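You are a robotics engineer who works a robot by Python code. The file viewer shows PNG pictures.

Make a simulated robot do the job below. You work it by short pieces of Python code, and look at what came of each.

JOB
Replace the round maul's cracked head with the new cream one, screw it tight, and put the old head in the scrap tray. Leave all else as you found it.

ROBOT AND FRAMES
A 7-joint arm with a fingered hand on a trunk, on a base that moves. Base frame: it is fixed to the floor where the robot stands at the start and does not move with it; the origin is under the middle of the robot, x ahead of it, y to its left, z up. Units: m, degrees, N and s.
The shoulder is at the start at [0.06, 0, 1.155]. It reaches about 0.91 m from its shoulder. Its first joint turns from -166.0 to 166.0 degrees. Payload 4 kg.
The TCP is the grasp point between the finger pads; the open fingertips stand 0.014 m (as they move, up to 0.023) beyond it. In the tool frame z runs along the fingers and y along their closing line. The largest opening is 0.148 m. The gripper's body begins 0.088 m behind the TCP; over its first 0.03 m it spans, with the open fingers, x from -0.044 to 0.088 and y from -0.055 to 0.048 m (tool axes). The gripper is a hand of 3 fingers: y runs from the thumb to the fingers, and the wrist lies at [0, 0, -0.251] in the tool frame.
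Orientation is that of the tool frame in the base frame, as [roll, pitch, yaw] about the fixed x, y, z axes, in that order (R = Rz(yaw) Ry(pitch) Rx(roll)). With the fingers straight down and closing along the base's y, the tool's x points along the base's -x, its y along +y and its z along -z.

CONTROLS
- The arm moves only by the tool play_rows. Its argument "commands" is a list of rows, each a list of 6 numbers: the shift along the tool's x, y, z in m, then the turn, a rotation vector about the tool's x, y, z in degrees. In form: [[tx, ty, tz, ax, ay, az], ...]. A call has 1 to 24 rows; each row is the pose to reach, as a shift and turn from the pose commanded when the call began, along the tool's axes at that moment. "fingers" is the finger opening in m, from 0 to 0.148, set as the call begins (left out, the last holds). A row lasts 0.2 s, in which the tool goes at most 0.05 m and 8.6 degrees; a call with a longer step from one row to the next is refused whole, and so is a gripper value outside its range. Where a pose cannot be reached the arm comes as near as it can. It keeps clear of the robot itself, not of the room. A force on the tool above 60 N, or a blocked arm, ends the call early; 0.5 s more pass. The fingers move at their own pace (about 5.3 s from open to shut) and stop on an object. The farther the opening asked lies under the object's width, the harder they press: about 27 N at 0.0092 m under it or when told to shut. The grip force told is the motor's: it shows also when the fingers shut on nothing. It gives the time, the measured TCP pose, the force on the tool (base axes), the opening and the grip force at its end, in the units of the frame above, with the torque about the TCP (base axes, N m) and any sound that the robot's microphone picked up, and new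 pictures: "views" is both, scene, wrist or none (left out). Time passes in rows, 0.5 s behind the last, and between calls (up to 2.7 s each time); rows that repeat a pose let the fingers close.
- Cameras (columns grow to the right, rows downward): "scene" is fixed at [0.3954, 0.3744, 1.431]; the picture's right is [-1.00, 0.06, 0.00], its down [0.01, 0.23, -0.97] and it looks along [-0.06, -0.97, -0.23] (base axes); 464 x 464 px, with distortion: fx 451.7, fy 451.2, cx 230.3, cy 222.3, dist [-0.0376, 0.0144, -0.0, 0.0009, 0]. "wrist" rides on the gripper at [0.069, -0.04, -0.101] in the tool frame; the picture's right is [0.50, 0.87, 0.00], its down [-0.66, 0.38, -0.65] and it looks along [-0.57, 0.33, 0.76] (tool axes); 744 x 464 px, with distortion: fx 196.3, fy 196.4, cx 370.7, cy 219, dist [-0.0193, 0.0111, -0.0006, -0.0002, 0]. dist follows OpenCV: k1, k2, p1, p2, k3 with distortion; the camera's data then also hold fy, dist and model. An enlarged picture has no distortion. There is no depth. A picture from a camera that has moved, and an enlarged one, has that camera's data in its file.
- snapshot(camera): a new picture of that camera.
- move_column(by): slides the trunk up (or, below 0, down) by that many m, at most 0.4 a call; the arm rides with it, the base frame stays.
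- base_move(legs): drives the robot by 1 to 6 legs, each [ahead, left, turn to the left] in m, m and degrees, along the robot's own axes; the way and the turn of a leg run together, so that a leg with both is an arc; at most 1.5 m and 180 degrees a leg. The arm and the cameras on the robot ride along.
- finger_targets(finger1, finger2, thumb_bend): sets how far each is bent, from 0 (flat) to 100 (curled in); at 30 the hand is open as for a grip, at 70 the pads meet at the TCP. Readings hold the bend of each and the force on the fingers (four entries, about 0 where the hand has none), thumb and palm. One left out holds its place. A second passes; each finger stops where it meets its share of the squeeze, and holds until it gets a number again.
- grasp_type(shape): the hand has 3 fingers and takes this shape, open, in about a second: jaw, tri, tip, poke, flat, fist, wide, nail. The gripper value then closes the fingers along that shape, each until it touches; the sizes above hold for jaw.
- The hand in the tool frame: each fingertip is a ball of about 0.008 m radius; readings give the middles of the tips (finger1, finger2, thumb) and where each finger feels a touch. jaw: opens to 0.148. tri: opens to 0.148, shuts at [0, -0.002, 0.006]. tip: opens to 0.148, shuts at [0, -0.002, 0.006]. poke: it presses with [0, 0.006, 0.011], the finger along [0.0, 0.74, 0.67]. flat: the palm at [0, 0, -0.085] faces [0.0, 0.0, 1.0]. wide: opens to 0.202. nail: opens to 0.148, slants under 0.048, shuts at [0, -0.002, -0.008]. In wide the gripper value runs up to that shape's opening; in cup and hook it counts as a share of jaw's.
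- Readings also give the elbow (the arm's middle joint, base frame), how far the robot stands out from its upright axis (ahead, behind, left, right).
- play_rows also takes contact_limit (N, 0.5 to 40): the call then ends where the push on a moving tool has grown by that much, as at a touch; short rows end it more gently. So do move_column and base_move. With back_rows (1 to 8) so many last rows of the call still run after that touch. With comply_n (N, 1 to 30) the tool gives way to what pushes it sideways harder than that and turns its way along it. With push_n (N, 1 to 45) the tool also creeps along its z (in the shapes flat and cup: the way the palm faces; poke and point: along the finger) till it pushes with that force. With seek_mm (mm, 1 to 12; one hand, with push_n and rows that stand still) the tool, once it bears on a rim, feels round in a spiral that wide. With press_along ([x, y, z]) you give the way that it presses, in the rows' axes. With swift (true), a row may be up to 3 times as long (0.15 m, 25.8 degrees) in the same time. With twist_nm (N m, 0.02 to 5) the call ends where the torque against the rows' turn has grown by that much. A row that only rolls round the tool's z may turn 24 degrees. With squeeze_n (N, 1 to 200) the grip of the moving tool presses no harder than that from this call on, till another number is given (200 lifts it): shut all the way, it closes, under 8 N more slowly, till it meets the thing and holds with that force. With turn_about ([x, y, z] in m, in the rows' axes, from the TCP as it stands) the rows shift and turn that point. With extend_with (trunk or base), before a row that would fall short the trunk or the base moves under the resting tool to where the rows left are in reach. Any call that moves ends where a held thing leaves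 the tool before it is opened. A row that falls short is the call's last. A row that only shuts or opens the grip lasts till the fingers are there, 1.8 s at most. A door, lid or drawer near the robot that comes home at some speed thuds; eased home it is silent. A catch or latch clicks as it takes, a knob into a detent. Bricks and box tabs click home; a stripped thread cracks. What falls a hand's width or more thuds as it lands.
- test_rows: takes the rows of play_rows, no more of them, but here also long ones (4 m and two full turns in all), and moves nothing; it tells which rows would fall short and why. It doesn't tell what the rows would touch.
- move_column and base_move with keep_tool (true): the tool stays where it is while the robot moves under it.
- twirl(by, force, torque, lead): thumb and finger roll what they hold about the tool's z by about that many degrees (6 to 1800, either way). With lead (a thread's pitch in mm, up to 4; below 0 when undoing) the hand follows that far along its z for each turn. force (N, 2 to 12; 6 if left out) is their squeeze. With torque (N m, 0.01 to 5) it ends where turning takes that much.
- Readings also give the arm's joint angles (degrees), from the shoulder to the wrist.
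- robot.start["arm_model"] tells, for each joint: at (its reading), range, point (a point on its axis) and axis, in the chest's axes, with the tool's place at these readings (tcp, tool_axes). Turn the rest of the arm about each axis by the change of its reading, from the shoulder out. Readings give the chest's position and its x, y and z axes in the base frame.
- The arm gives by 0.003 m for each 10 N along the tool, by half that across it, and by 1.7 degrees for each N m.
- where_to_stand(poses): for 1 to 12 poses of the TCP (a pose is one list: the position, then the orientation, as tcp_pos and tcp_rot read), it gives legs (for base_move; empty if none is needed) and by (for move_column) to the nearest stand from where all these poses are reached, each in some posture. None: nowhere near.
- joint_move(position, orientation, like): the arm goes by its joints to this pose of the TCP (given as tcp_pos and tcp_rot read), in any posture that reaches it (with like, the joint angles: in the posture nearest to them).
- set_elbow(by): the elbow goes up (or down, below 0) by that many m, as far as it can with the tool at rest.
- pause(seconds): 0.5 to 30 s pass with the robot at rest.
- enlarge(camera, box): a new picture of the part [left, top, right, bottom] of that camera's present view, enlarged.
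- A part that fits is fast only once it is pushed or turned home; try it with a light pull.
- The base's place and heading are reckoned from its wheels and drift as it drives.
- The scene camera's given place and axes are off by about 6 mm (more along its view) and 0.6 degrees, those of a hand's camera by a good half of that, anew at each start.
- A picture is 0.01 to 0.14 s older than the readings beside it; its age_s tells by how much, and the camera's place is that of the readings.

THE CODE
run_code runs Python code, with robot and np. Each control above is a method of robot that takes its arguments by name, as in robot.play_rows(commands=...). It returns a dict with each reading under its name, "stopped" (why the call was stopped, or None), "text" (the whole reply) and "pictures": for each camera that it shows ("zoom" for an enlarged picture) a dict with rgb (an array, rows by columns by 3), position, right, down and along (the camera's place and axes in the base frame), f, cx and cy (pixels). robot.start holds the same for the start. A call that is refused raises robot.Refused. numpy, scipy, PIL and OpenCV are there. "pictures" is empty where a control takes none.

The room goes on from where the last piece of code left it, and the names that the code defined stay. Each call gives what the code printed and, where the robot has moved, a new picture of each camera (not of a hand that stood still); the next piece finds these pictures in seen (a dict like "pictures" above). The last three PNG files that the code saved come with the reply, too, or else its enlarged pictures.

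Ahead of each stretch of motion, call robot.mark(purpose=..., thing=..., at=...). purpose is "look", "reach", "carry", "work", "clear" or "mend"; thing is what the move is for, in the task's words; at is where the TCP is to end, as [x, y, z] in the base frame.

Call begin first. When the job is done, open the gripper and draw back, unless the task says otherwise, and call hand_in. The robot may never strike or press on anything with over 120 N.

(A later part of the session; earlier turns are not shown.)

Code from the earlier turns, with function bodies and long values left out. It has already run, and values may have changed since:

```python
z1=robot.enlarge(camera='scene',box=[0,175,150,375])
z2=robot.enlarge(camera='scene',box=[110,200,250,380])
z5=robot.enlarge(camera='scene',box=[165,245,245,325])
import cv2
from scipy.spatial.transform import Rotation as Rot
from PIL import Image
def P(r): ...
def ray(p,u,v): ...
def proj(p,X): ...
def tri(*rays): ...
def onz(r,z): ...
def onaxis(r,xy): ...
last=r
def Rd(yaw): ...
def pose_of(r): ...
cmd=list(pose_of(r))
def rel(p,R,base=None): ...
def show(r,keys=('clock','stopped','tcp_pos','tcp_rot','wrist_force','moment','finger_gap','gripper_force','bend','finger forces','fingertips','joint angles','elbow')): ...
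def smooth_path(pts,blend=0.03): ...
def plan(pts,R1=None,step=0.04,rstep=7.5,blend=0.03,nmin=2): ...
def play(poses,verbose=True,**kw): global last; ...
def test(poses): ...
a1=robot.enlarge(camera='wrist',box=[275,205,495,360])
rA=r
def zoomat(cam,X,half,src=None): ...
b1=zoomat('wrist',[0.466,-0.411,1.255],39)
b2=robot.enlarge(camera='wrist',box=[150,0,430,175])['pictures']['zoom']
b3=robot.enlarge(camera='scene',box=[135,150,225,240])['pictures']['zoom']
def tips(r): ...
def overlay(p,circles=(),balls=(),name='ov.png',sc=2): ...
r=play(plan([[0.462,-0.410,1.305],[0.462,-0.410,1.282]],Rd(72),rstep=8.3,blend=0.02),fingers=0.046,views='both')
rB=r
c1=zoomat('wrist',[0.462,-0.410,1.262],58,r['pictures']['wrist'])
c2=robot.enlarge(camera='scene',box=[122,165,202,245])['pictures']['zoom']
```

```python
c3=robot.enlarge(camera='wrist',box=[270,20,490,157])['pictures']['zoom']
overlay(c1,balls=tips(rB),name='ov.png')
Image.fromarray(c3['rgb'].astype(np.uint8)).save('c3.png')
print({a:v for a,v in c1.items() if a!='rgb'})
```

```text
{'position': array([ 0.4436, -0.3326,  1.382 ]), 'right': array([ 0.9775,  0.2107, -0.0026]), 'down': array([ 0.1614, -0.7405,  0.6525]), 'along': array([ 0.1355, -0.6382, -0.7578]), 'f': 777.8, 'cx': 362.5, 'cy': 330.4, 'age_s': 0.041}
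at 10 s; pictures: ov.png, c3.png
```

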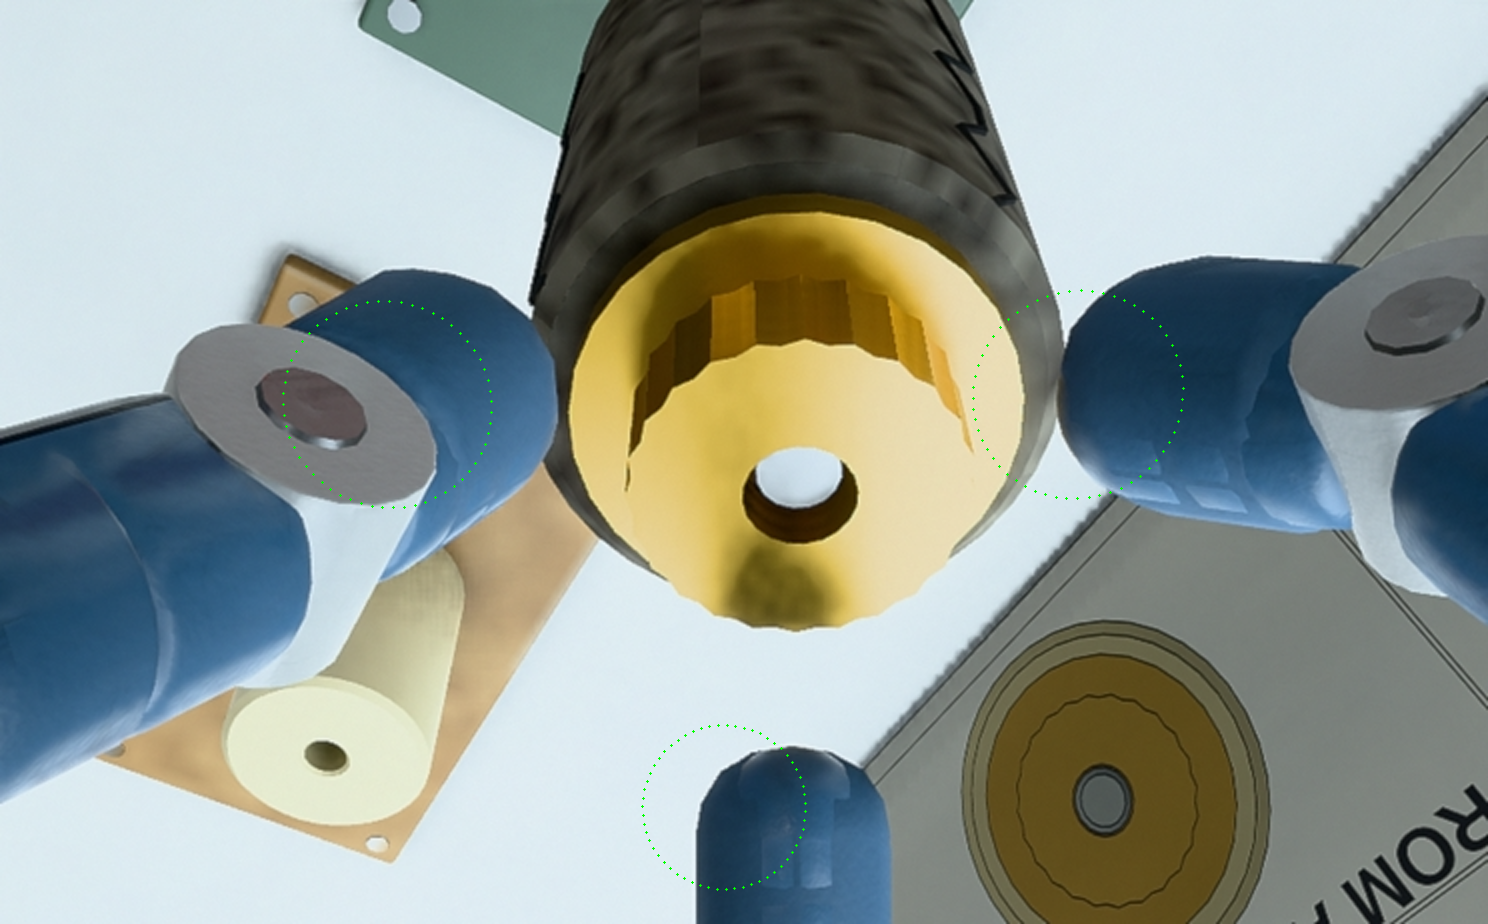

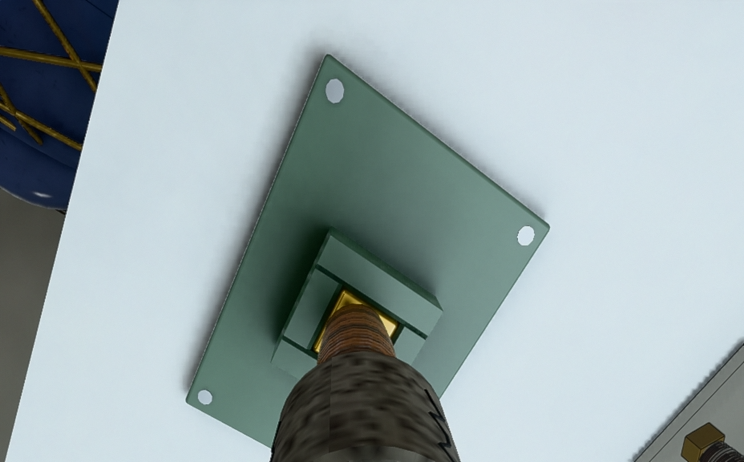

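```python
from scipy.optimize import least_squares
def corr(p,e):
    p=dict(P(p)); A=np.array([p['right'],p['down'],p['along']]).T
    p['position']=p['position']+A@e[:3]
    A=A@Rot.from_rotvec(e[3:6]).as_matrix()
    p['right'],p['down'],p['along']=A.T
    return p
def isscene(p): return abs(P(p)['position'][1]-0.3744)<1e-3
obs={'nut':[(b1,381,238),(c1,400,247),(b3,134,330),(c2,226,284)],
'Gnf':[(a1,460,182),(b2,701.5,349),(c3,334.5,90.5),(z2,225,420)],
'Gnb':[(c3,526,235.5),(z2,87,399)],
'Gff':[(a1,354.5,142.5),(b2,529,236),(c3,205,397),(z2,291,324)],
'new':[(a1,182,178.5),(b2,188,180),(c1,163,378.5),(z5,207.5,122.5)],
'Bnf':[(a1,283.5,116),(b2,404,162),(z5,272,384),(c1,151,152)],
'Bfb':[(a1,82.5,109),(b2,58.5,139),(c1,188.5,422)],
'Bff':[(a1,107.5,50),(z5,390,214)],
'Bnb':[(a1,246.5,164),(b2,365,306.5)],
'dot':[(a1,182,271),(c1,551,399.5),(z1,287,237)]}
tA,tB=tips(rA),tips(rB)
known=[(b3,tA[0],372,182,3),(b3,tA[1],160,172,3),(b3,tA[2],327,148,3),(c2,tB[0],144,248,3),(c2,tB[1],214,215,3),(c2,tB[2],325,236,3),(c1,tB[0],582,190,8),(c1,tB[1],397,414,6),(c1,tB[2],227,192,8)]
def BA():
    global EW,ES,LM
    names=list(obs)
    x0=np.r_[np.zeros(12),np.concatenate([tri(*[ray(p,u,v) for p,u,v in obs[n]])[0] for n in names])]
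    def res(x):
        out=[x[:3]/0.004,x[3:6]/np.radians(0.4),x[6:9]/0.008,x[9:12]/np.radians(0.7)]
        for i,n in enumerate(names):
            X=x[12+3*i:15+3*i]
            for p,u,v in obs[n]:
                q=corr(p,x[6:12] if isscene(p) else x[:6]); d=np.linalg.norm(X-q['position'])
                s=1.0 if isscene(p) else np.hypot(0.7,q['f']*np.hypot(0.0003/d,0.001))
                out.append((proj(q,X)-[u,v])/s)
        for p,X,u,v,s in known:
            out.append((proj(corr(p,x[6:12] if isscene(p) else x[:6]),X)-[u,v])/s)
        return np.concatenate(out)
    s=least_squares(res,x0,x_scale=0.001)
    sd=np.sqrt(np.diag(np.linalg.inv(s.jac.T@s.jac)))
    EW,ES=s.x[:6],s.x[6:12]
    print('rms',np.sqrt(np.mean(s.fun**2)),'max',np.abs(s.fun).max());print('EW',EW,sd[:6]);print('ES',ES,sd[6:12])
    LM={n:s.x[12+3*i:15+3*i] for i,n in enumerate(names)}
    for i,n in enumerate(names): print(n,LM[n],sd[12+3*i:15+3*i])
    return s
s=BA(); print(s.fun.round(1))
def C(p): return corr(p,ES if isscene(p) else EW)
```

```text
rms 0.476041469104507 max 1.7166934112000534
EW [-0.0052 -0.0001  0.0069  0.0059 -0.0021  0.0092] [0.0005 0.0005 0.0008 0.0016 0.0012 0.0015]
ES [ 0.0047 -0.0043  0.007  -0.0081  0.0007 -0.0006] [0.0019 0.0028 0.003  0.0034 0.0021 0.002 ]
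nut [ 0.4624 -0.4152  1.2594] [0.0003 0.0004 0.0005]
Gnf [ 0.4366 -0.332   1.0141] [0.0004 0.0004 0.0013]
Gnb [ 0.5333 -0.3636  1.0145] [0.0006 0.0005 0.0015]
Gff [ 0.3926 -0.4668  1.0148] [0.0004 0.0004 0.0013]
new [ 0.3948 -0.6356  1.0838] [0.0004 0.0006 0.0012]
Bnf [ 0.3714 -0.547   1.0099] [0.0004 0.0005 0.0013]
Bfb [ 0.4026 -0.7491  1.0094] [0.0006 0.0009 0.0016]
Bff [ 0.3148 -0.7208  1.0095] [0.0008 0.001  0.0016]
Bnb [ 0.4593 -0.5757  1.0094] [0.0009 0.0008 0.0021]
dot [ 0.6113 -0.63    1.0617] [0.0008 0.0012 0.0016]
[-1.3 -0.   1.7  0.8 -0.3  1.3  0.6 -0.5  0.9 -0.7  0.1 -0.   0.6 -0.9
 -0.2  0.5 -0.3 -0.2 -0.5 -0.   0.1 -0.4 -0.5 -0.3  0.6 -0.3  0.4 -0.4
  0.   0.   0.   0.   0.1  0.1 -0.1 -0.3 -0.3 -0.1 -0.7  0.1 -0.2 -0.
  0.3  0.1 -0.5  0.4 -0.2  0.1 -0.1 -0.2  0.1  0.4  0.4 -0.   0.   0.2
 -0.2  0.1  0.1  0.1 -0.2 -0.1  0.1 -0.1 -0.1 -0.1 -0.4  0.2  0.3 -0.1
  0.3 -0.2  0.1  0.4  0.1  0.2  0.6 -0.3  0.3 -0.6  0.2  0.9 -0.2  0.1
  1.2  0.2  0.1  0.4  0.3  0.3 -0.8 -0.5 -0.9  1.2]
at 10 s; pictures: none, as the robot has not moved
```

```python
AX=np.array([0.4625,-0.4152])
for n,u,v in [('knurl L',173,287),('knurl R',279,285),('flange L',155,326),('flange R',300,323),('flange Lb',156,341),('head L',139,352),('head R',317,348),('hole L',208,284),('hole R',243,284)]:
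    print(n,onaxis(ray(C(c2),u,v),AX))
print('rod top',onaxis(ray(C(c1),399.5,233),AX), onaxis(ray(C(b1),381,222),AX))
cmd[:]=[np.array([0.4609,-0.4102,1.2823]),Rd(72.2)]
robot.mark(purpose='reach',thing="the maul's brass nut",at=[0.4625,-0.4152,1.2622])
r=play(plan([[*AX,1.274],[*AX,1.2622]],step=0.005,blend=0.005),contact_limit=4,views='both')
rC=r
d1=zoomat('wrist',[*AX,1.262],58,r['pictures']['wrist'])
d2=robot.enlarge(camera='scene',box=[122,175,202,255])['pictures']['zoom']
```

```text
knurl L [ 0.4782 -0.4134  1.2591]
knurl R [ 0.4464 -0.4164  1.2586]
flange L [ 0.484  -0.4126  1.2472]
flange R [ 0.4404 -0.4166  1.2465]
flange Lb [ 0.4839 -0.4126  1.2425]
head L [ 0.4891 -0.4118  1.2393]
head R [ 0.4354 -0.4168  1.2385]
hole L [ 0.4677 -0.4147  1.2596]
hole R [ 0.4572 -0.4157  1.2592]
rod top [ 0.4626 -0.4152  1.2544] [ 0.4625 -0.4154  1.2554]
clock: 11.2
tcp_pos: [0.4625, -0.4164, 1.2595]
tcp_rot: [-179.9, -0.1, 72.2]
wrist_force: [-0.3, 0.8, 0.9]
moment: [0.0, 0.03, 0.02]
finger_gap: 0.0462
gripper_force: 0.0
shape: tip
bend: [58.0, 58.0, 57.0]
finger forces: [0.0, 0.0, 0.1, 0.0, 0.0, 0.0]
fingertips: [[0.0273, 0.0151, 0.006], [-0.027, 0.0146, 0.0066], [-0.0004, -0.0311, 0.006]]
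joint angles: [-16.6, 8.4, -20.2, 83.5, 2.9, 88.8, -3.4]
elbow: [0.1594, -0.2998, 1.4846]
joints allow a turn about the tool's z of: [180.0, -170.0]
trunk travel left (down, up): [-0.59, 0.0]
robot x, y, heading: [0.0162, -0.268, -17.8]
stands out: [0.515, 0.341, 0.322, 0.269]
chest position: [0.0194, -0.2688, 1.1547]
chest axes: [[0.9528, -0.3035, 0.0], [0.3035, 0.9528, -0.0001], [0.0, 0.0001, 1.0]]
at 11 s; pictures: scene, wrist, 032_zoom.png, 033_zoom.png
```

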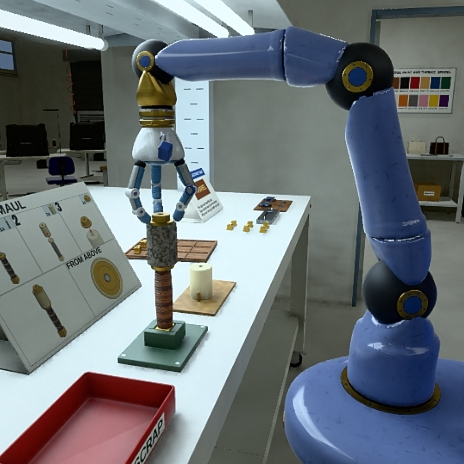

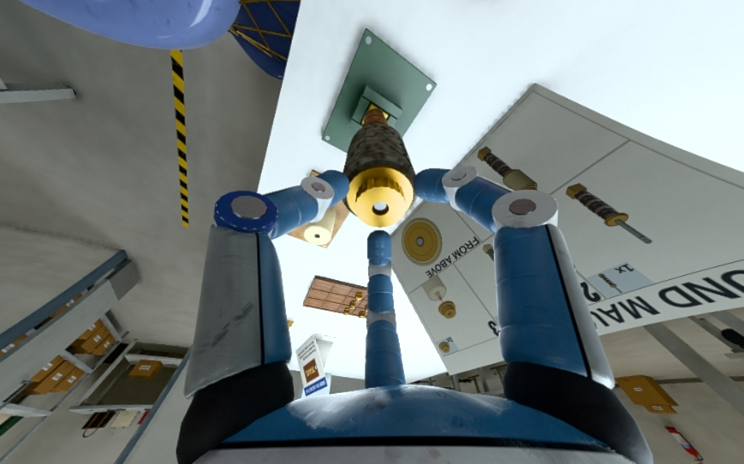

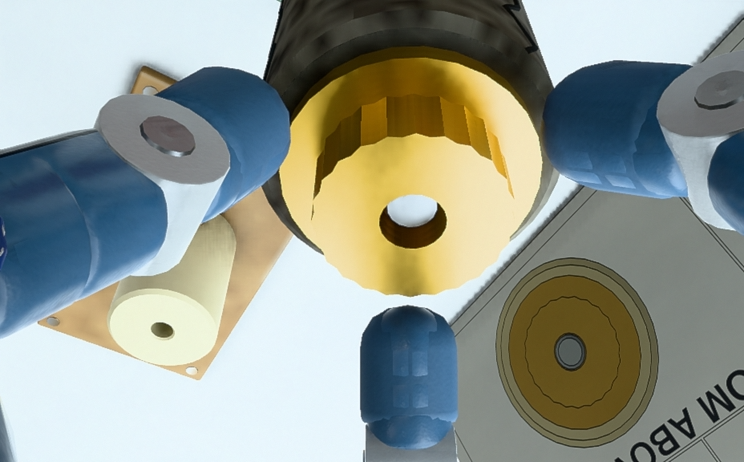

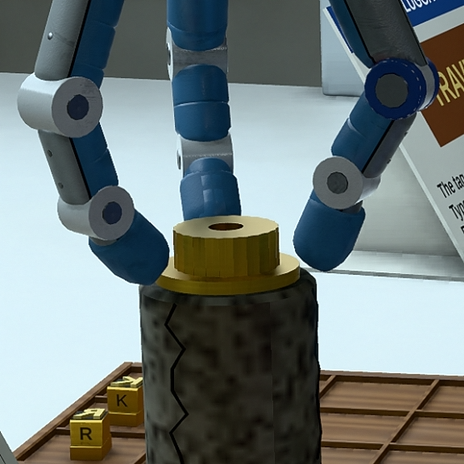

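```python
print(rB['pictures']['wrist']['position'],c1['position'],c3['position'])
print(rC['pictures']['wrist']['position'],d1['position'])
print(proj(C(d1),LM['nut']),proj(C(d1),LM['new']),proj(C(d1),LM['dot']),proj(C(d1),LM['Bfb']))
for t in tips(rC): print(t,proj(C(d2),t))
sn=robot.snapshot(camera='wrist'); print(sn['text'],sn.keys())
print(robot.test_rows(commands=[[0,0,0,0,0,0]]))
```

```text
[ 0.4436 -0.3326  1.382 ] [ 0.4436 -0.3326  1.382 ] [ 0.4436 -0.3326  1.382 ]
[ 0.4465 -0.3384  1.3613] [ 0.4465 -0.3384  1.3613]
[406.7312 221.1596] [160.1104 329.7367] [568.0373 350.6305] [190.3239 369.3764]
[ 0.4852 -0.395   1.2535] [143.304  261.1731]
[ 0.4681 -0.4466  1.2528] [216.6137 224.8683]
[ 0.4328 -0.4073  1.2536] [322.697  249.2449]
taken dict_keys(['stopped', 'text', 'taken', 'pictures'])
{'stopped': None, 'text': 'every row is in reach\nfingertips at the last pose, as now bent (base frame): [[0.486, -0.394, 1.255], [0.469, -0.446, 1.255], [0.434, -0.406, 1.255]]', 'every row is in reach': '', 'fingertips at the last pose, as now bent (base frame)': [[0.486, -0.394, 1.255], [0.469, -0.446, 1.255], [0.434, -0.406, 1.255]], 'pictures': {}}
at 11 s; pictures: scene, wrist
```

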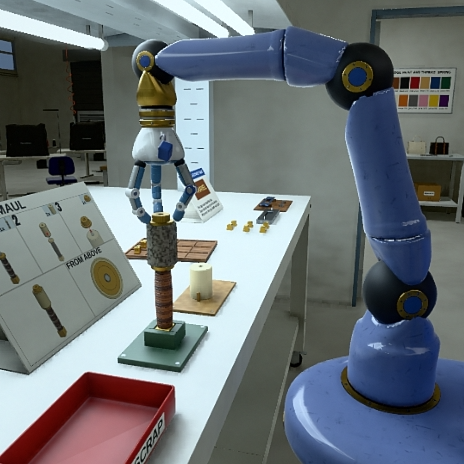

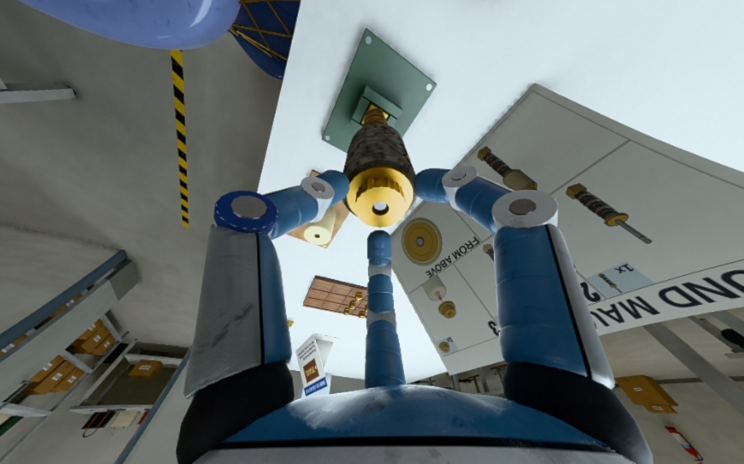

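```python
robot.mark(purpose='reach',thing="the maul's brass nut",at=[0.4625,-0.4152,1.263])
p=np.array([*AX,1.2630])
r=play([(p,cmd[1])]*5,fingers=0.0,squeeze_n=10)
d1=zoomat('wrist',[*AX,1.262],58)
d2=robot.enlarge(camera='scene',box=[122,175,202,255])['pictures']['zoom']
```

```text
clock: 13.4
tcp_pos: [0.4626, -0.4163, 1.26]
tcp_rot: [-179.9, -0.1, 72.2]
wrist_force: [-0.2, 0.3, 0.5]
mean force: [-0.37, 0.74, 0.03]
moment: [0.02, 0.0, 0.0]
finger_gap: 0.029
gripper_force: 7.3
shape: tip
bend: [63.0, 63.0, 62.0]
finger forces: [5.9, 5.2, 0.0, 0.0, 6.0, 0.1]
fingertips: [[0.0189, 0.0108, 0.0064], [-0.0177, 0.0103, 0.0055], [0.0001, -0.0228, 0.0048]]
touch: [[0.0136, 0.0092, 0.0058], [-0.0124, 0.0079, 0.0041], [0.0002, -0.0163, 0.0049]]
joint angles: [-16.6, 8.4, -20.2, 83.4, 2.9, 88.9, -3.4]
elbow: [0.1594, -0.2998, 1.4846]
joints allow a turn about the tool's z of: [180.0, -170.0]
trunk travel left (down, up): [-0.59, 0.0]
robot x, y, heading: [0.0162, -0.268, -17.8]
stands out: [0.515, 0.341, 0.322, 0.269]
chest position: [0.0194, -0.2688, 1.1547]
chest axes: [[0.9528, -0.3035, -0.0001], [0.3035, 0.9528, -0.0001], [0.0001, 0.0001, 1.0]]
at 13 s; pictures: scene, wrist, 040_zoom.png, 041_zoom.png
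```

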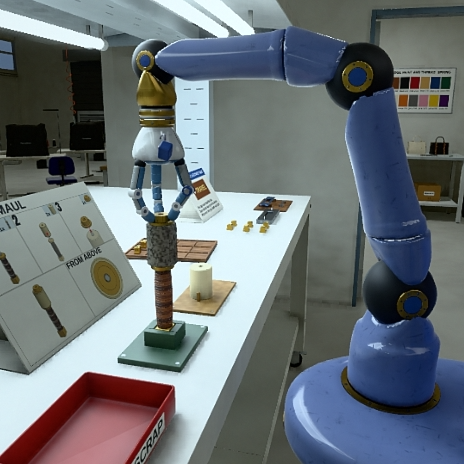

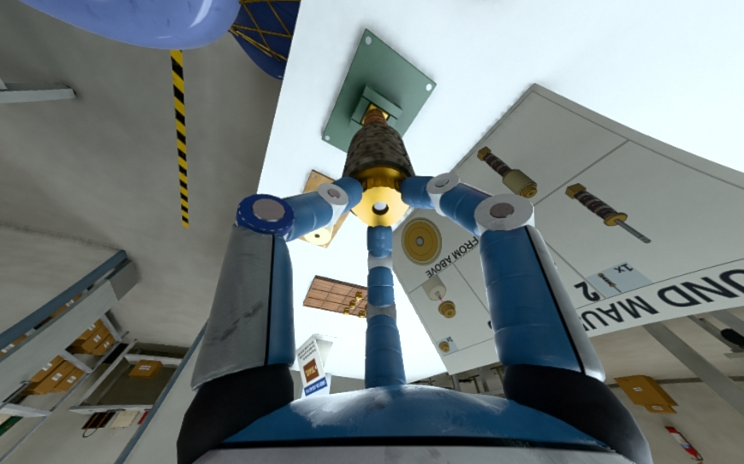

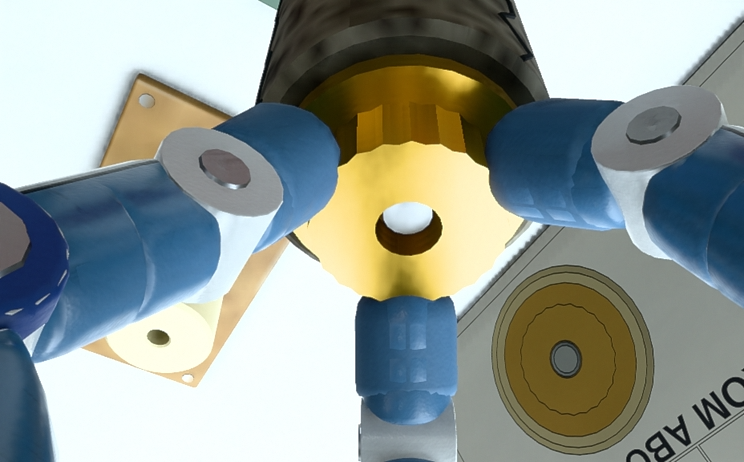

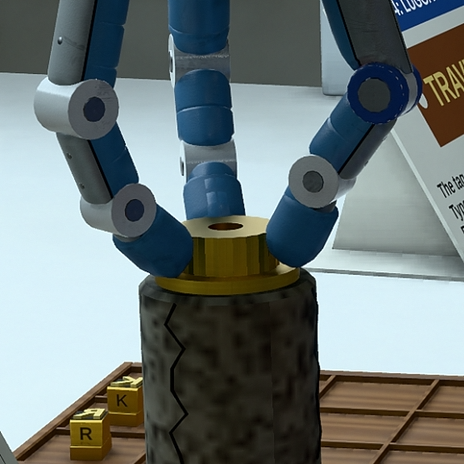

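```python
robot.mark(purpose='work',thing="unscrew the maul's brass nut",at=[0.4625,-0.4152,1.276])
r=robot.twirl(by=-360,force=12,torque=1.5,lead=-1.5); print(r['text'])
e1=zoomat('wrist',[*AX,1.262],58)
e2=robot.enlarge(camera='scene',box=[122,175,202,255])['pictures']['zoom']
```

```text
clock: 44.2
tcp_pos: [0.4617, -0.4153, 1.2624]
tcp_rot: [-179.9, -0.3, 72.0]
wrist_force: [-0.9, -0.3, 0.2]
mean force: [0.38, -0.01, 0.12]
moment: [-0.03, 0.0, -0.01]
finger_gap: 0.0395
gripper_force: 0.0
shape: tip
bend: [59.0, 60.0, 59.0]
finger forces: [0.0, 0.0, 0.0, 0.1, 0.0, 0.0]
fingertips: [[0.0239, 0.0143, 0.0059], [-0.0238, 0.0131, 0.0064], [0.0001, -0.0277, 0.0045]]
joint angles: [-8.9, 7.9, -11.3, 83.4, 1.9, 89.0, -2.0]
elbow: [0.1551, -0.3051, 1.482]
trunk travel left (down, up): [-0.59, 0.0]
robot x, y, heading: [0.0162, -0.268, -17.8]
stands out: [0.514, 0.341, 0.321, 0.269]
chest position: [0.0194, -0.2688, 1.1547]
chest axes: [[0.9528, -0.3035, 0.0], [0.3035, 0.9528, -0.0001], [0.0001, 0.0001, 1.0]]
fingers rolled: -360.0
strokes: 4
at 44 s; pictures: scene, wrist, 045_zoom.png, 046_zoom.png
```

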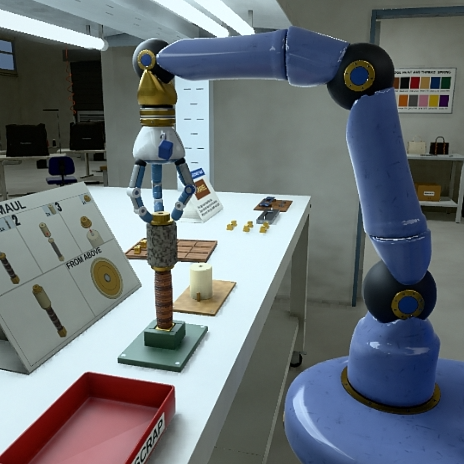

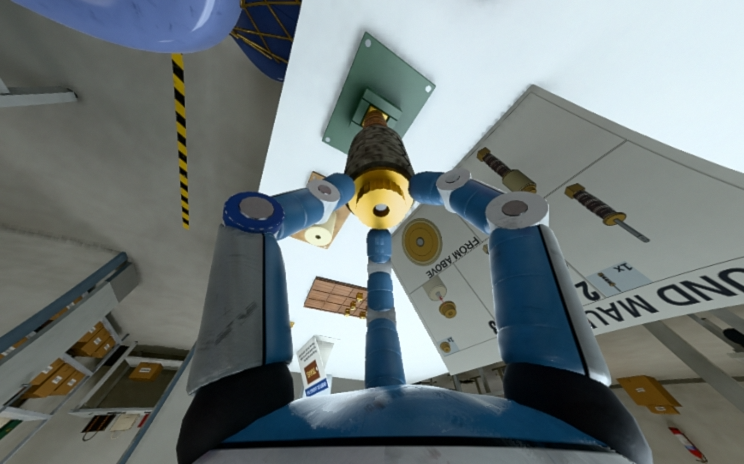

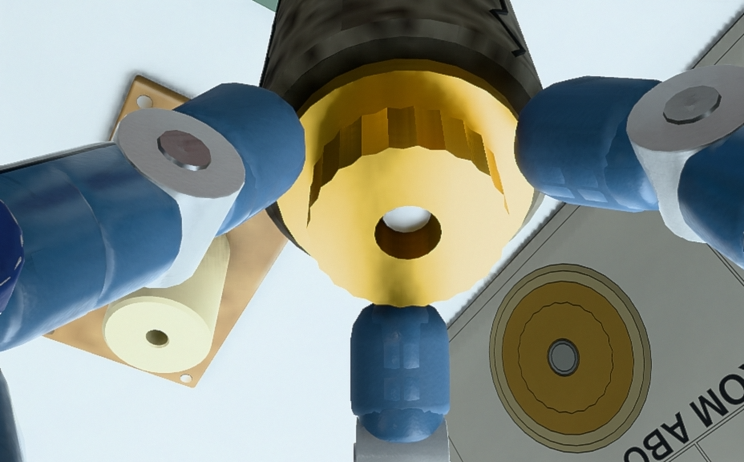

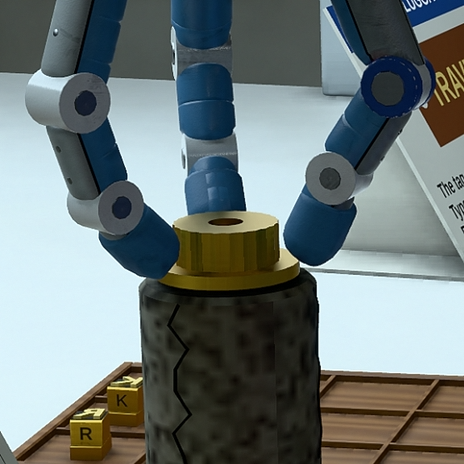

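```python
r=robot.twirl(by=-360,force=8,lead=-1.5); print(r['text'])
e1=zoomat('wrist',[*AX,1.262],58)
e2=robot.enlarge(camera='scene',box=[122,175,202,255])['pictures']['zoom']
```

```text
clock: 82.4
tcp_pos: [0.4635, -0.4143, 1.2634]
tcp_rot: [179.9, 0.1, 72.0]
wrist_force: [0.9, 0.2, -0.9]
mean force: [0.13, 0.08, -0.07]
moment: [0.01, -0.01, 0.01]
finger_gap: 0.0387
gripper_force: 0.0
shape: tip
bend: [60.0, 60.0, 59.0]
finger forces: [0.0, 0.0, 0.1, 0.0, 0.0, 0.1]
fingertips: [[0.0231, 0.0129, 0.0056], [-0.0234, 0.0143, 0.006], [0.0002, -0.0268, 0.0061]]
joint angles: [-4.6, 7.8, -5.9, 83.2, 0.6, 88.9, -0.9]
elbow: [0.1556, -0.3121, 1.4836]
trunk travel left (down, up): [-0.59, 0.0]
robot x, y, heading: [0.0162, -0.268, -17.8]
stands out: [0.515, 0.341, 0.321, 0.269]
chest position: [0.0194, -0.2688, 1.1547]
chest axes: [[0.9528, -0.3035, 0.0], [0.3035, 0.9528, -0.0001], [0.0001, 0.0, 1.0]]
fingers rolled: -360.0
strokes: 6
at 82 s; pictures: scene, wrist, 050_zoom.png, 051_zoom.png
```

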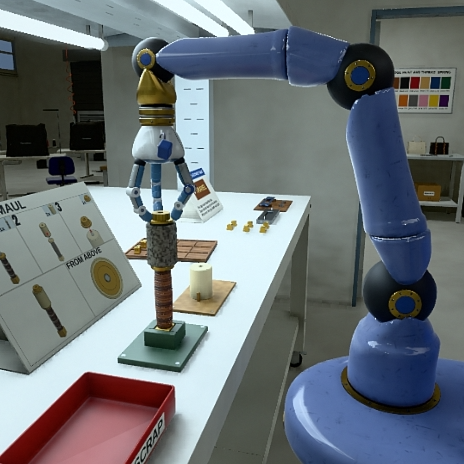

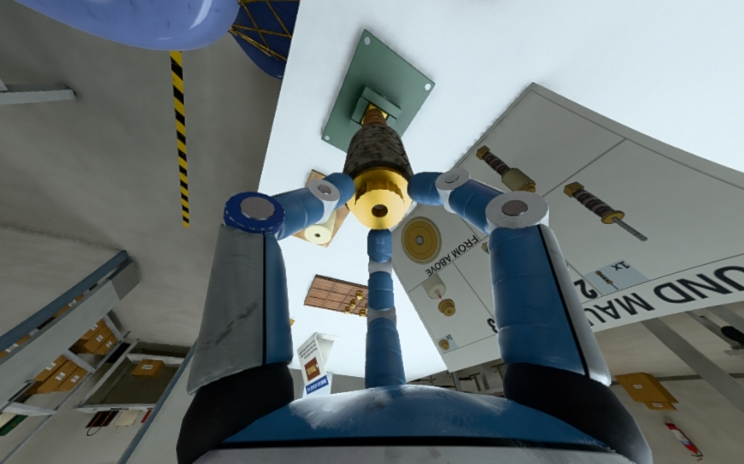

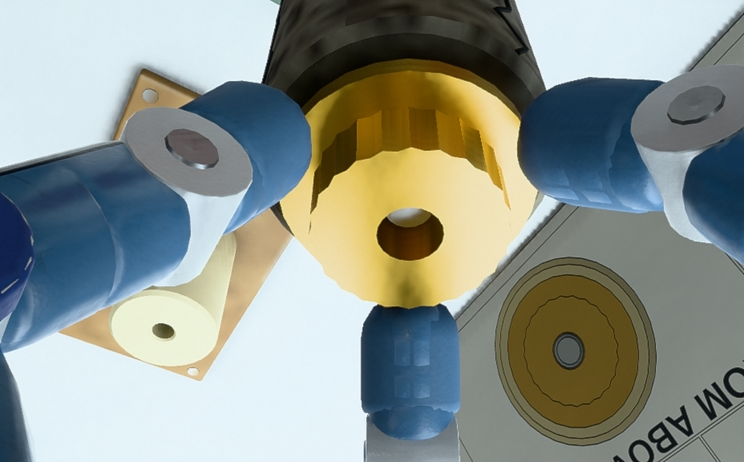

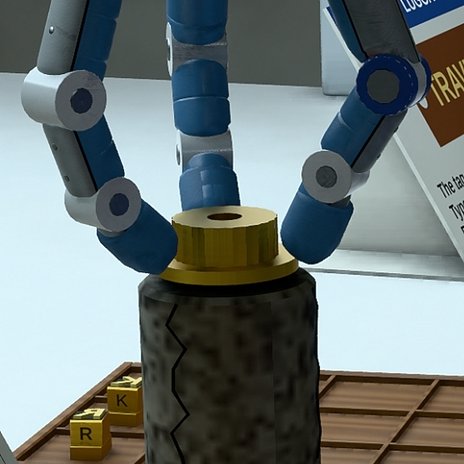

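```python
def cam_in_tool(p):
    p=dict(P(p)); 
    p['position']=np.array([0.0693,-0.04,-0.1012]); a=np.radians(30); s_,c_=0.6544,0.7561
    p['right']=np.array([np.sin(a),np.cos(a),0]); rad=np.array([-np.cos(a),np.sin(a),0])
    p['along']=rad*s_+np.array([0,0,c_]); p['down']=rad*c_-np.array([0,0,s_])
    return corr(p,EW)
print(onaxis(ray(cam_in_tool(d1),408.5,229),(0,0)),onaxis(ray(cam_in_tool(e1),410,233.5),(0,0)))
print(onaxis(ray(C(e2),224,216.5),AX))
print(robot.test_rows(commands=[[0,0,0,0,0,0]])['text'])
print(robot.test_rows(commands=[[0,0,0,0,0,80],[0,0,0,0,0,160]])['text'])
print(robot.test_rows(commands=[[0,0,0,0,0,-80],[0,0,0,0,0,-160]])['text'])
```

```text
[0.0003 0.0005 0.0024] [0.0001 0.0001 0.0003]
[ 0.4628 -0.4152  1.2624]
every row is in reach
fingertips at the last pose, as now bent (base frame): [[0.482, -0.397, 1.257], [0.469, -0.442, 1.258], [0.437, -0.406, 1.257]]
every row is in reach
fingertips at the last pose, as now bent (base frame): [[0.451, -0.438, 1.258], [0.448, -0.391, 1.257], [0.49, -0.414, 1.257]]
every row is in reach
fingertips at the last pose, as now bent (base frame): [[0.438, -0.425, 1.257], [0.467, -0.387, 1.257], [0.484, -0.431, 1.258]]
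at 82 s; pictures: scene, wrist
```

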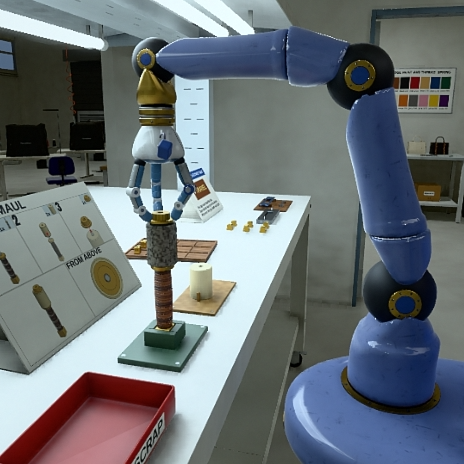

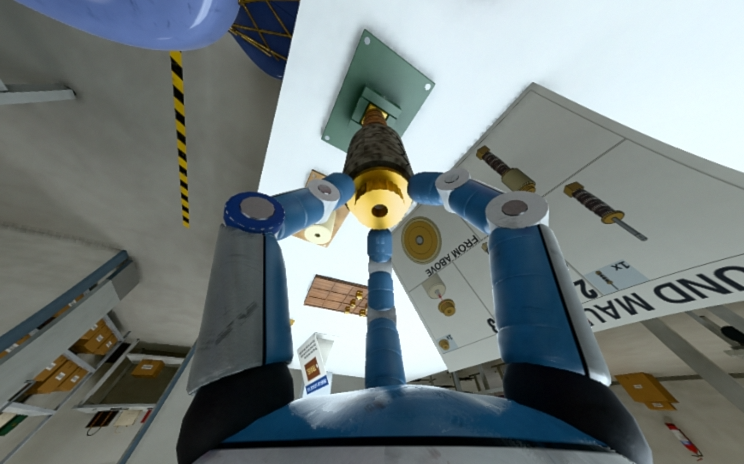

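```python
cmd[:]=[np.array([0.4627,-0.4150,1.2633]),Rd(72.0)]
def raw(rows,verbose=False,**kw):
    global last
    r=robot.play_rows(commands=[[float(x) for x in w] for w in rows],**kw); last=r
    if r['stopped'] or any(k in kw for k in ('push_n','comply_n')): cmd[:]=pose_of(r)
    else:
        w=np.array(rows[-1],float); cmd[:]=[cmd[0]+cmd[1].apply(w[:3]),cmd[1]*Rot.from_rotvec(w[3:],degrees=True)]
    if verbose: print(r['text'])
    else: brief(r)
    return r
def brief(r):
    print({k:r[k] for k in ('clock','stopped','tcp_pos','tcp_rot','wrist_force','mean force','moment','finger_gap','finger forces','sound') if k in r},'j7',r['joint angles'][6])
    known_keys={'stopped','text','clock','tcp_pos','tcp_rot','wrist_force','moment','finger_gap','gripper_force','shape','bend','finger forces','fingertips','joint angles','elbow','trunk travel left (down, up)','robot x, y, heading','stands out','chest position','chest axes','pictures','mean force','touch',"joints allow a turn about the tool's z of"}
    ex={k:v for k,v in r.items() if k not in known_keys}
    if ex: print('   extra',ex)
turned=720.
def undo(ang,pre=0.0,pull=0.001):
    global turned
    n=int(np.ceil(ang/23.9)); rise=0.0015*ang/360+pull
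    rows=[[0,0,-pre,0,0,0]]*(3 if pre else 2)+[[0,0,-pre-rise*i/n,0,0,-ang*i/n] for i in range(1,n+1)]
    rows+= [rows[-1]]*2
    r=raw(rows,fingers=0.0,squeeze_n=12,twist_nm=0.6); turned+=ang
    return r
r=undo(155,pre=0.0017)
e2=robot.enlarge(camera='scene',box=[122,175,202,255])['pictures']['zoom']
```

```text
{'clock': 85.3, 'stopped': None, 'tcp_pos': [0.4618, -0.4161, 1.2661], 'tcp_rot': [-179.9, -0.1, -133.3], 'wrist_force': [-0.4, -0.5, -3.7], 'mean force': [0.08, 0.05, -3.87], 'moment': [0.01, -0.04, -0.02], 'finger_gap': 0.027, 'finger forces': [8.6, 10.9, 0.0, 0.0, 10.9, 0.0]} j7 -154.4
at 85 s; pictures: scene, wrist, 058_zoom.png
```

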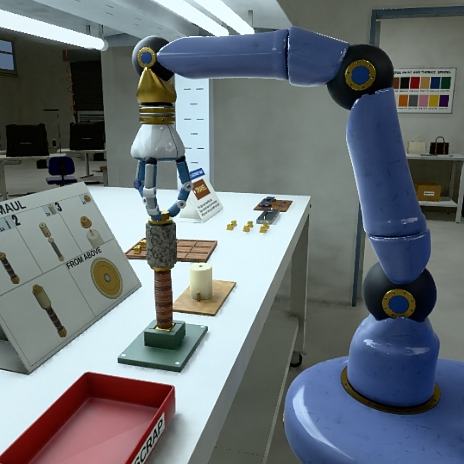

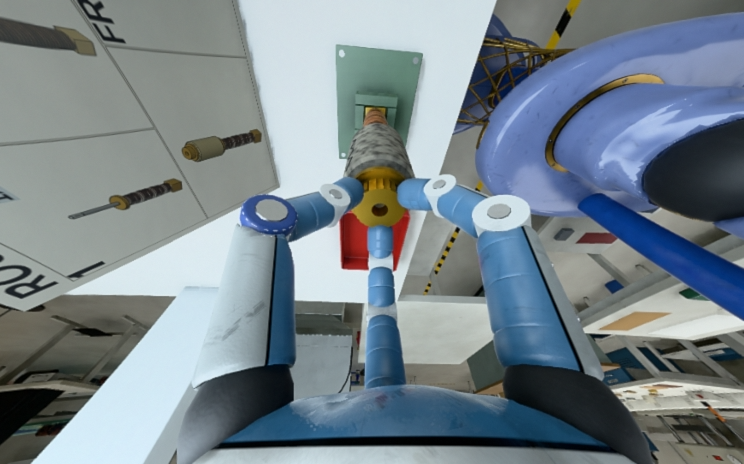

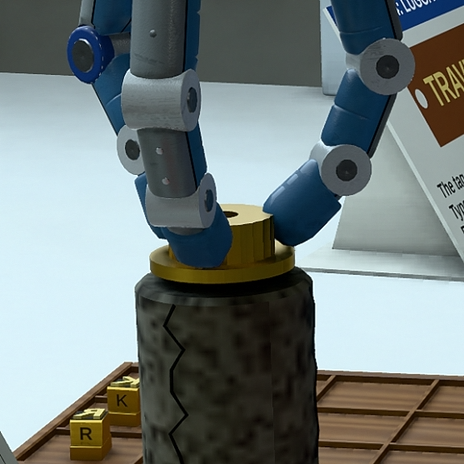

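```python
def rewind(ang,dz=0.001):
    n=int(np.ceil(abs(ang)/23.9))
    rows=[[0,0,0,0,0,0]]+[[0,0,dz*i/n,0,0,ang*i/n] for i in range(1,n+1)]
    return raw(rows,fingers=0.040)
for k in range(3):
    r=rewind(310)
    if r['stopped']: break
    r=undo(310)
    if r['stopped'] or r['mean force'][2]>-2.2: break
print(turned/360,cmd[0])
e2=robot.enlarge(camera='scene',box=[122,175,202,255])['pictures']['zoom']
```

```text
{'clock': 89.4, 'stopped': None, 'tcp_pos': [0.4635, -0.4149, 1.266], 'tcp_rot': [179.9, -0.2, -83.2], 'wrist_force': [-0.2, -0.2, 0.1], 'moment': [0.0, -0.03, 0.01], 'finger_gap': 0.0389, 'finger forces': [0.1, 0.0, 0.0, 0.0, 0.0, 0.0]} j7 153.1
{'clock': 93.7, 'stopped': None, 'tcp_pos': [0.4634, -0.415, 1.2667], 'tcp_rot': [179.9, -0.2, -133.1], 'wrist_force': [0.0, -0.4, -3.2], 'mean force': [0.12, -0.13, -3.78], 'moment': [-0.01, 0.03, -0.02], 'finger_gap': 0.0261, 'finger forces': [11.8, 10.9, 0.0, 0.0, 8.9, 0.0]} j7 -154.3
{'clock': 97.8, 'stopped': None, 'tcp_pos': [0.4632, -0.4146, 1.2667], 'tcp_rot': [179.9, -0.2, -83.3], 'wrist_force': [-0.3, 0.4, -1.0], 'moment': [0.0, -0.03, 0.01], 'finger_gap': 0.0402, 'finger forces': [0.1, 0.1, 0.0, 0.0, 0.0, 0.1]} j7 153.3
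{'clock': 102.2, 'stopped': None, 'tcp_pos': [0.4626, -0.415, 1.2694], 'tcp_rot': [-179.9, 0.0, -133.1], 'wrist_force': [-0.9, -0.4, -1.4], 'mean force': [-0.01, 0.3, -1.08], 'moment': [-0.04, -0.02, 0.01], 'finger_gap': 0.0278, 'finger forces': [12.1, 11.1, 0.0, 0.0, 8.4, 0.1]} j7 -154.2
4.152777777777778 [ 0.4627 -0.415   1.2692]
at 102 s; pictures: scene, wrist, 064_zoom.png
```

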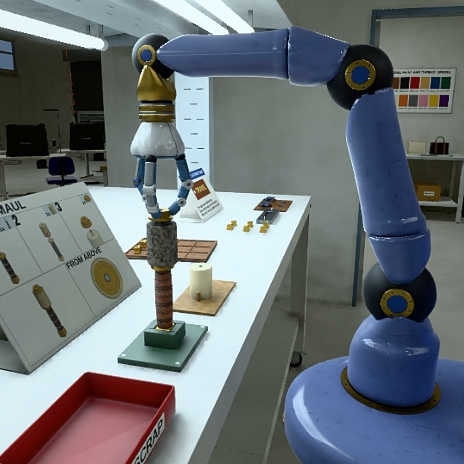

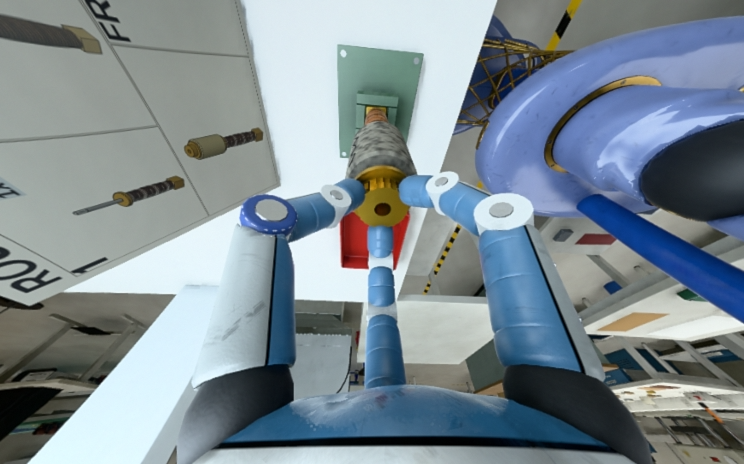

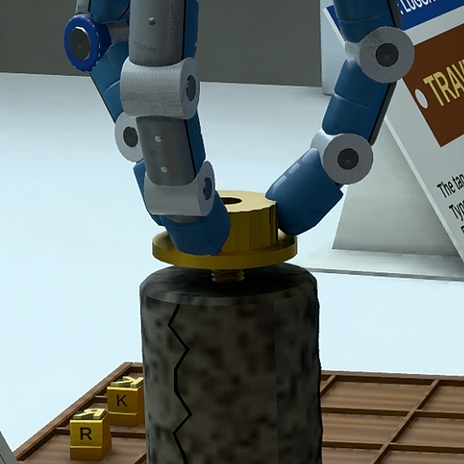

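```python
NUTSPOT=np.array([0.357,-0.4995])
robot.mark(purpose='carry',thing="the brass nut, to a free spot on the table",at=[0.357,-0.4995,1.021])
r=raw([[0,0,-0.004*i,0,0,0] for i in range(1,6)],contact_limit=3.5,verbose=True)
e2=robot.enlarge(camera='scene',box=[122,175,202,255])['pictures']['zoom']
f1=robot.enlarge(camera='wrist',box=[287,150,473,266])['pictures']['zoom']
```

```text
clock: 103.7
tcp_pos: [0.4633, -0.4141, 1.2893]
tcp_rot: [-179.7, 0.0, -133.3]
wrist_force: [-0.3, -0.2, -1.0]
moment: [-0.02, 0.0, -0.02]
finger_gap: 0.0274
gripper_force: 12.2
shape: tip
bend: [63.0, 63.0, 63.0]
finger forces: [11.5, 11.9, 0.1, 0.1, 7.8, 0.0]
fingertips: [[0.0177, 0.0108, 0.0055], [-0.0191, 0.0113, 0.0064], [-0.0002, -0.0182, 0.0055]]
touch: [[0.0124, 0.0089, 0.0063], [-0.0142, 0.0097, 0.0058], [-0.0002, -0.0137, 0.0054]]
joint angles: [7.8, 8.4, 8.5, 77.9, -1.3, 93.5, -153.9]
elbow: [0.156, -0.3203, 1.4829]
joints allow a turn about the tool's z of: [330.0, -20.0]
trunk travel left (down, up): [-0.59, 0.0]
robot x, y, heading: [0.0162, -0.268, -17.8]
stands out: [0.528, 0.341, 0.321, 0.269]
chest position: [0.0195, -0.2689, 1.1547]
chest axes: [[0.9528, -0.3035, -0.0001], [0.3035, 0.9528, 0.0], [0.0001, 0.0, 1.0]]
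at 104 s; pictures: scene, wrist, 067_zoom.png, 068_zoom.png
```

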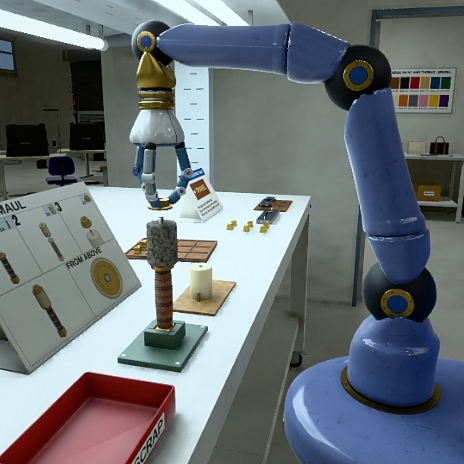

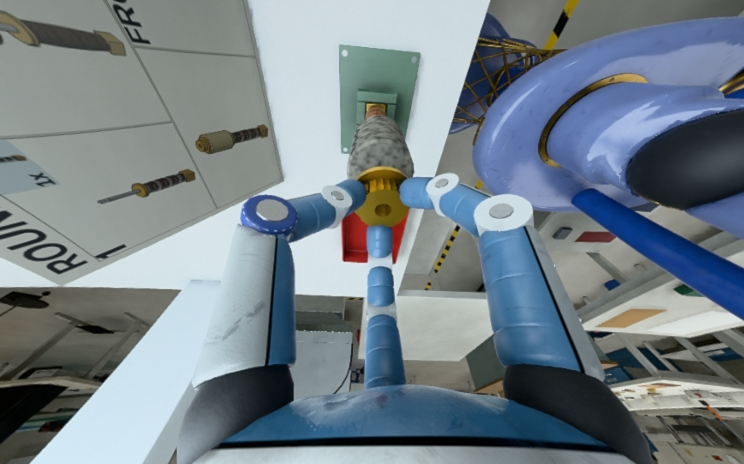

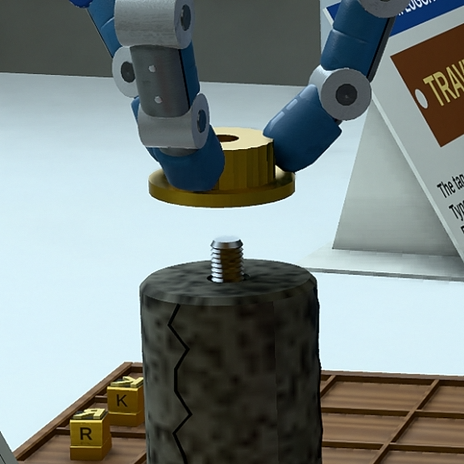

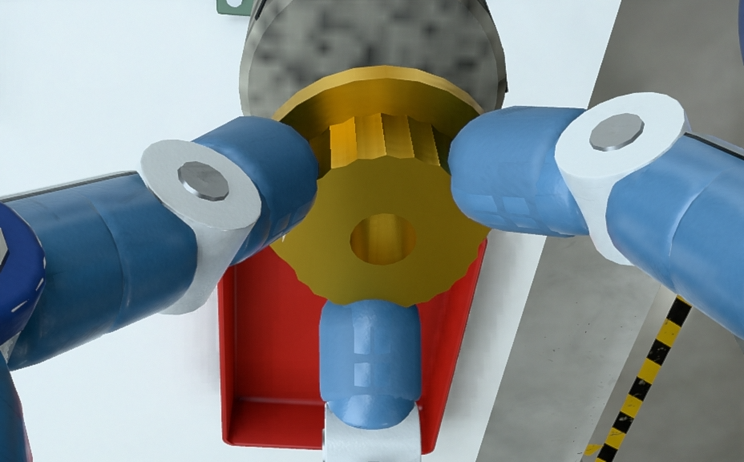

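```python
print('rod top',onaxis(ray(C(e2),227,240),AX))
r=play(plan([[*NUTSPOT,1.292],[*NUTSPOT,1.030]],Rd(132),blend=0.06),verbose=False);brief(r)
r=raw([[0,0,0.003*i,0,0,0] for i in range(1,6)],contact_limit=2.0,verbose=True)
g1=zoomat('scene',[*NUTSPOT,1.02],40)
```

```text
rod top [ 0.4622 -0.4152  1.2551]
{'clock': 107.1, 'stopped': None, 'tcp_pos': [0.3569, -0.5006, 1.0284], 'tcp_rot': [-179.9, 0.3, 131.9], 'wrist_force': [-0.5, 0.5, -1.3], 'moment': [-0.01, 0.04, 0.01], 'finger_gap': 0.0271, 'finger forces': [11.9, 12.1, 0.0, 0.1, 6.8, 0.1]} j7 -80.1
clock: 108.7
tcp_pos: [0.3569, -0.4979, 1.0211]
tcp_rot: [180.0, 0.2, 132.1]
wrist_force: [-0.2, 0.5, -0.2]
moment: [-0.02, 0.0, 0.0]
finger_gap: 0.0269
gripper_force: 11.7
shape: tip
bend: [63.0, 63.0, 63.0]
finger forces: [12.4, 12.7, 0.0, 0.0, 7.0, 0.1]
fingertips: [[0.0177, 0.0108, 0.0055], [-0.0185, 0.0106, 0.0062], [-0.0002, -0.0182, 0.0055]]
touch: [[0.0143, 0.0084, 0.0063], [-0.0127, 0.0097, 0.0057], [-0.0001, -0.0135, 0.0049]]
joint angles: [16.7, 11.0, -3.1, 125.2, 0.8, 43.6, -80.2]
elbow: [0.1556, -0.3464, 1.4786]
joints allow a turn about the tool's z of: [310.0, -100.0]
trunk travel left (down, up): [-0.59, 0.0]
robot x, y, heading: [0.0162, -0.268, -17.8]
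stands out: [0.453, 0.341, 0.321, 0.269]
chest position: [0.0194, -0.2689, 1.1547]
chest axes: [[0.9528, -0.3035, -0.0001], [0.3035, 0.9528, 0.0], [0.0001, 0.0, 1.0]]
stopped in row 5: the force on the tool changed by as much as was asked; the commanded pose now lies on the row's line, as far along as the tool got
at 109 s; pictures: scene, wrist, 073_zoom.png
```

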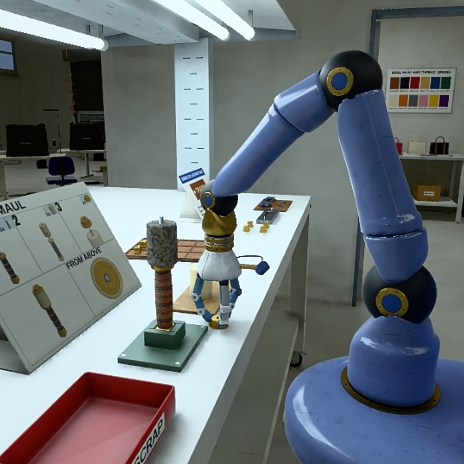

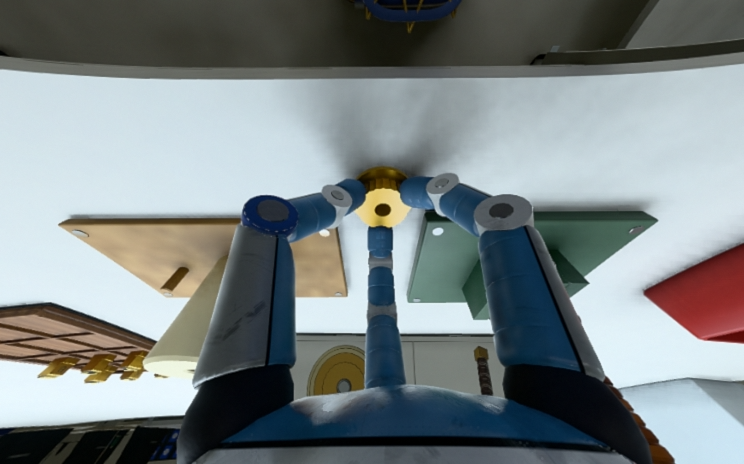

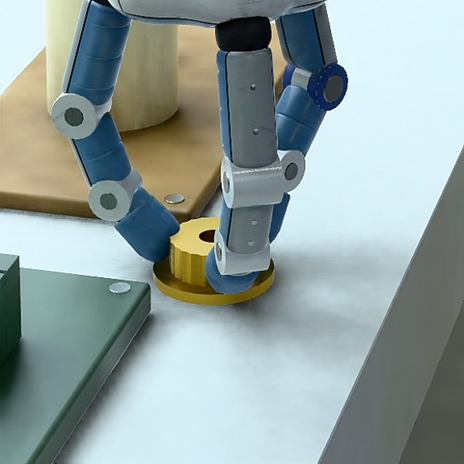

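```python
print(robot.test_rows(commands=[[0,0,0,0,0,0]])['text'])
cmd[:]=[np.array([*NUTSPOT,1.0205]),Rd(132)]
robot.mark(purpose='clear',thing="the brass nut",at=[0.357,-0.4995,1.05])
r=raw([[0,0,0,0,0,0],[0,0,0,0,0,0],[0,0,-0.01,0,0,0],[0,0,-0.03,0,0,0]],fingers=0.045)
g2=zoomat('wrist',[*NUTSPOT,1.018],58); g2pose=(cmd[0].copy(),cmd[1])
robot.mark(purpose='reach',thing="the cracked head",at=[0.4625,-0.4152,1.227])
r=play(plan([[*NUTSPOT,1.295],[*AX,1.295],[*AX,1.227]],Rd(132),blend=[0.04,0.02]),fingers=0.074,verbose=False);brief(r)
g3=robot.enlarge(camera='scene',box=[112,175,212,275])['pictures']['zoom']
g4=robot.enlarge(camera='wrist',box=[287,150,473,266])['pictures']['zoom']
```

```text
every row is in reach
fingertips at the last pose, as now bent (base frame): [[0.353, -0.48, 1.014], [0.377, -0.506, 1.014], [0.343, -0.513, 1.015]]
{'clock': 110.8, 'stopped': None, 'tcp_pos': [0.356, -0.5005, 1.0513], 'tcp_rot': [180.0, 0.3, 132.1], 'wrist_force': [-0.2, -0.9, 0.7], 'moment': [-0.02, 0.01, -0.01], 'finger_gap': 0.0451, 'finger forces': [0.0, 0.0, 0.0, 0.1, 0.0, 0.1]} j7 -79.8
{'clock': 113.8, 'stopped': None, 'tcp_pos': [0.464, -0.4166, 1.2264], 'tcp_rot': [180.0, 0.2, 132.1], 'wrist_force': [0.6, 0.2, -1.0], 'moment': [0.01, 0.01, 0.02], 'finger_gap': 0.0736, 'finger forces': [0.0, 0.0, 0.0, 0.1, 0.1, 0.0]} j7 -59.9
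at 114 s; pictures: scene, wrist, 078_zoom.png, 080_zoom.png, 081_zoom.png
```

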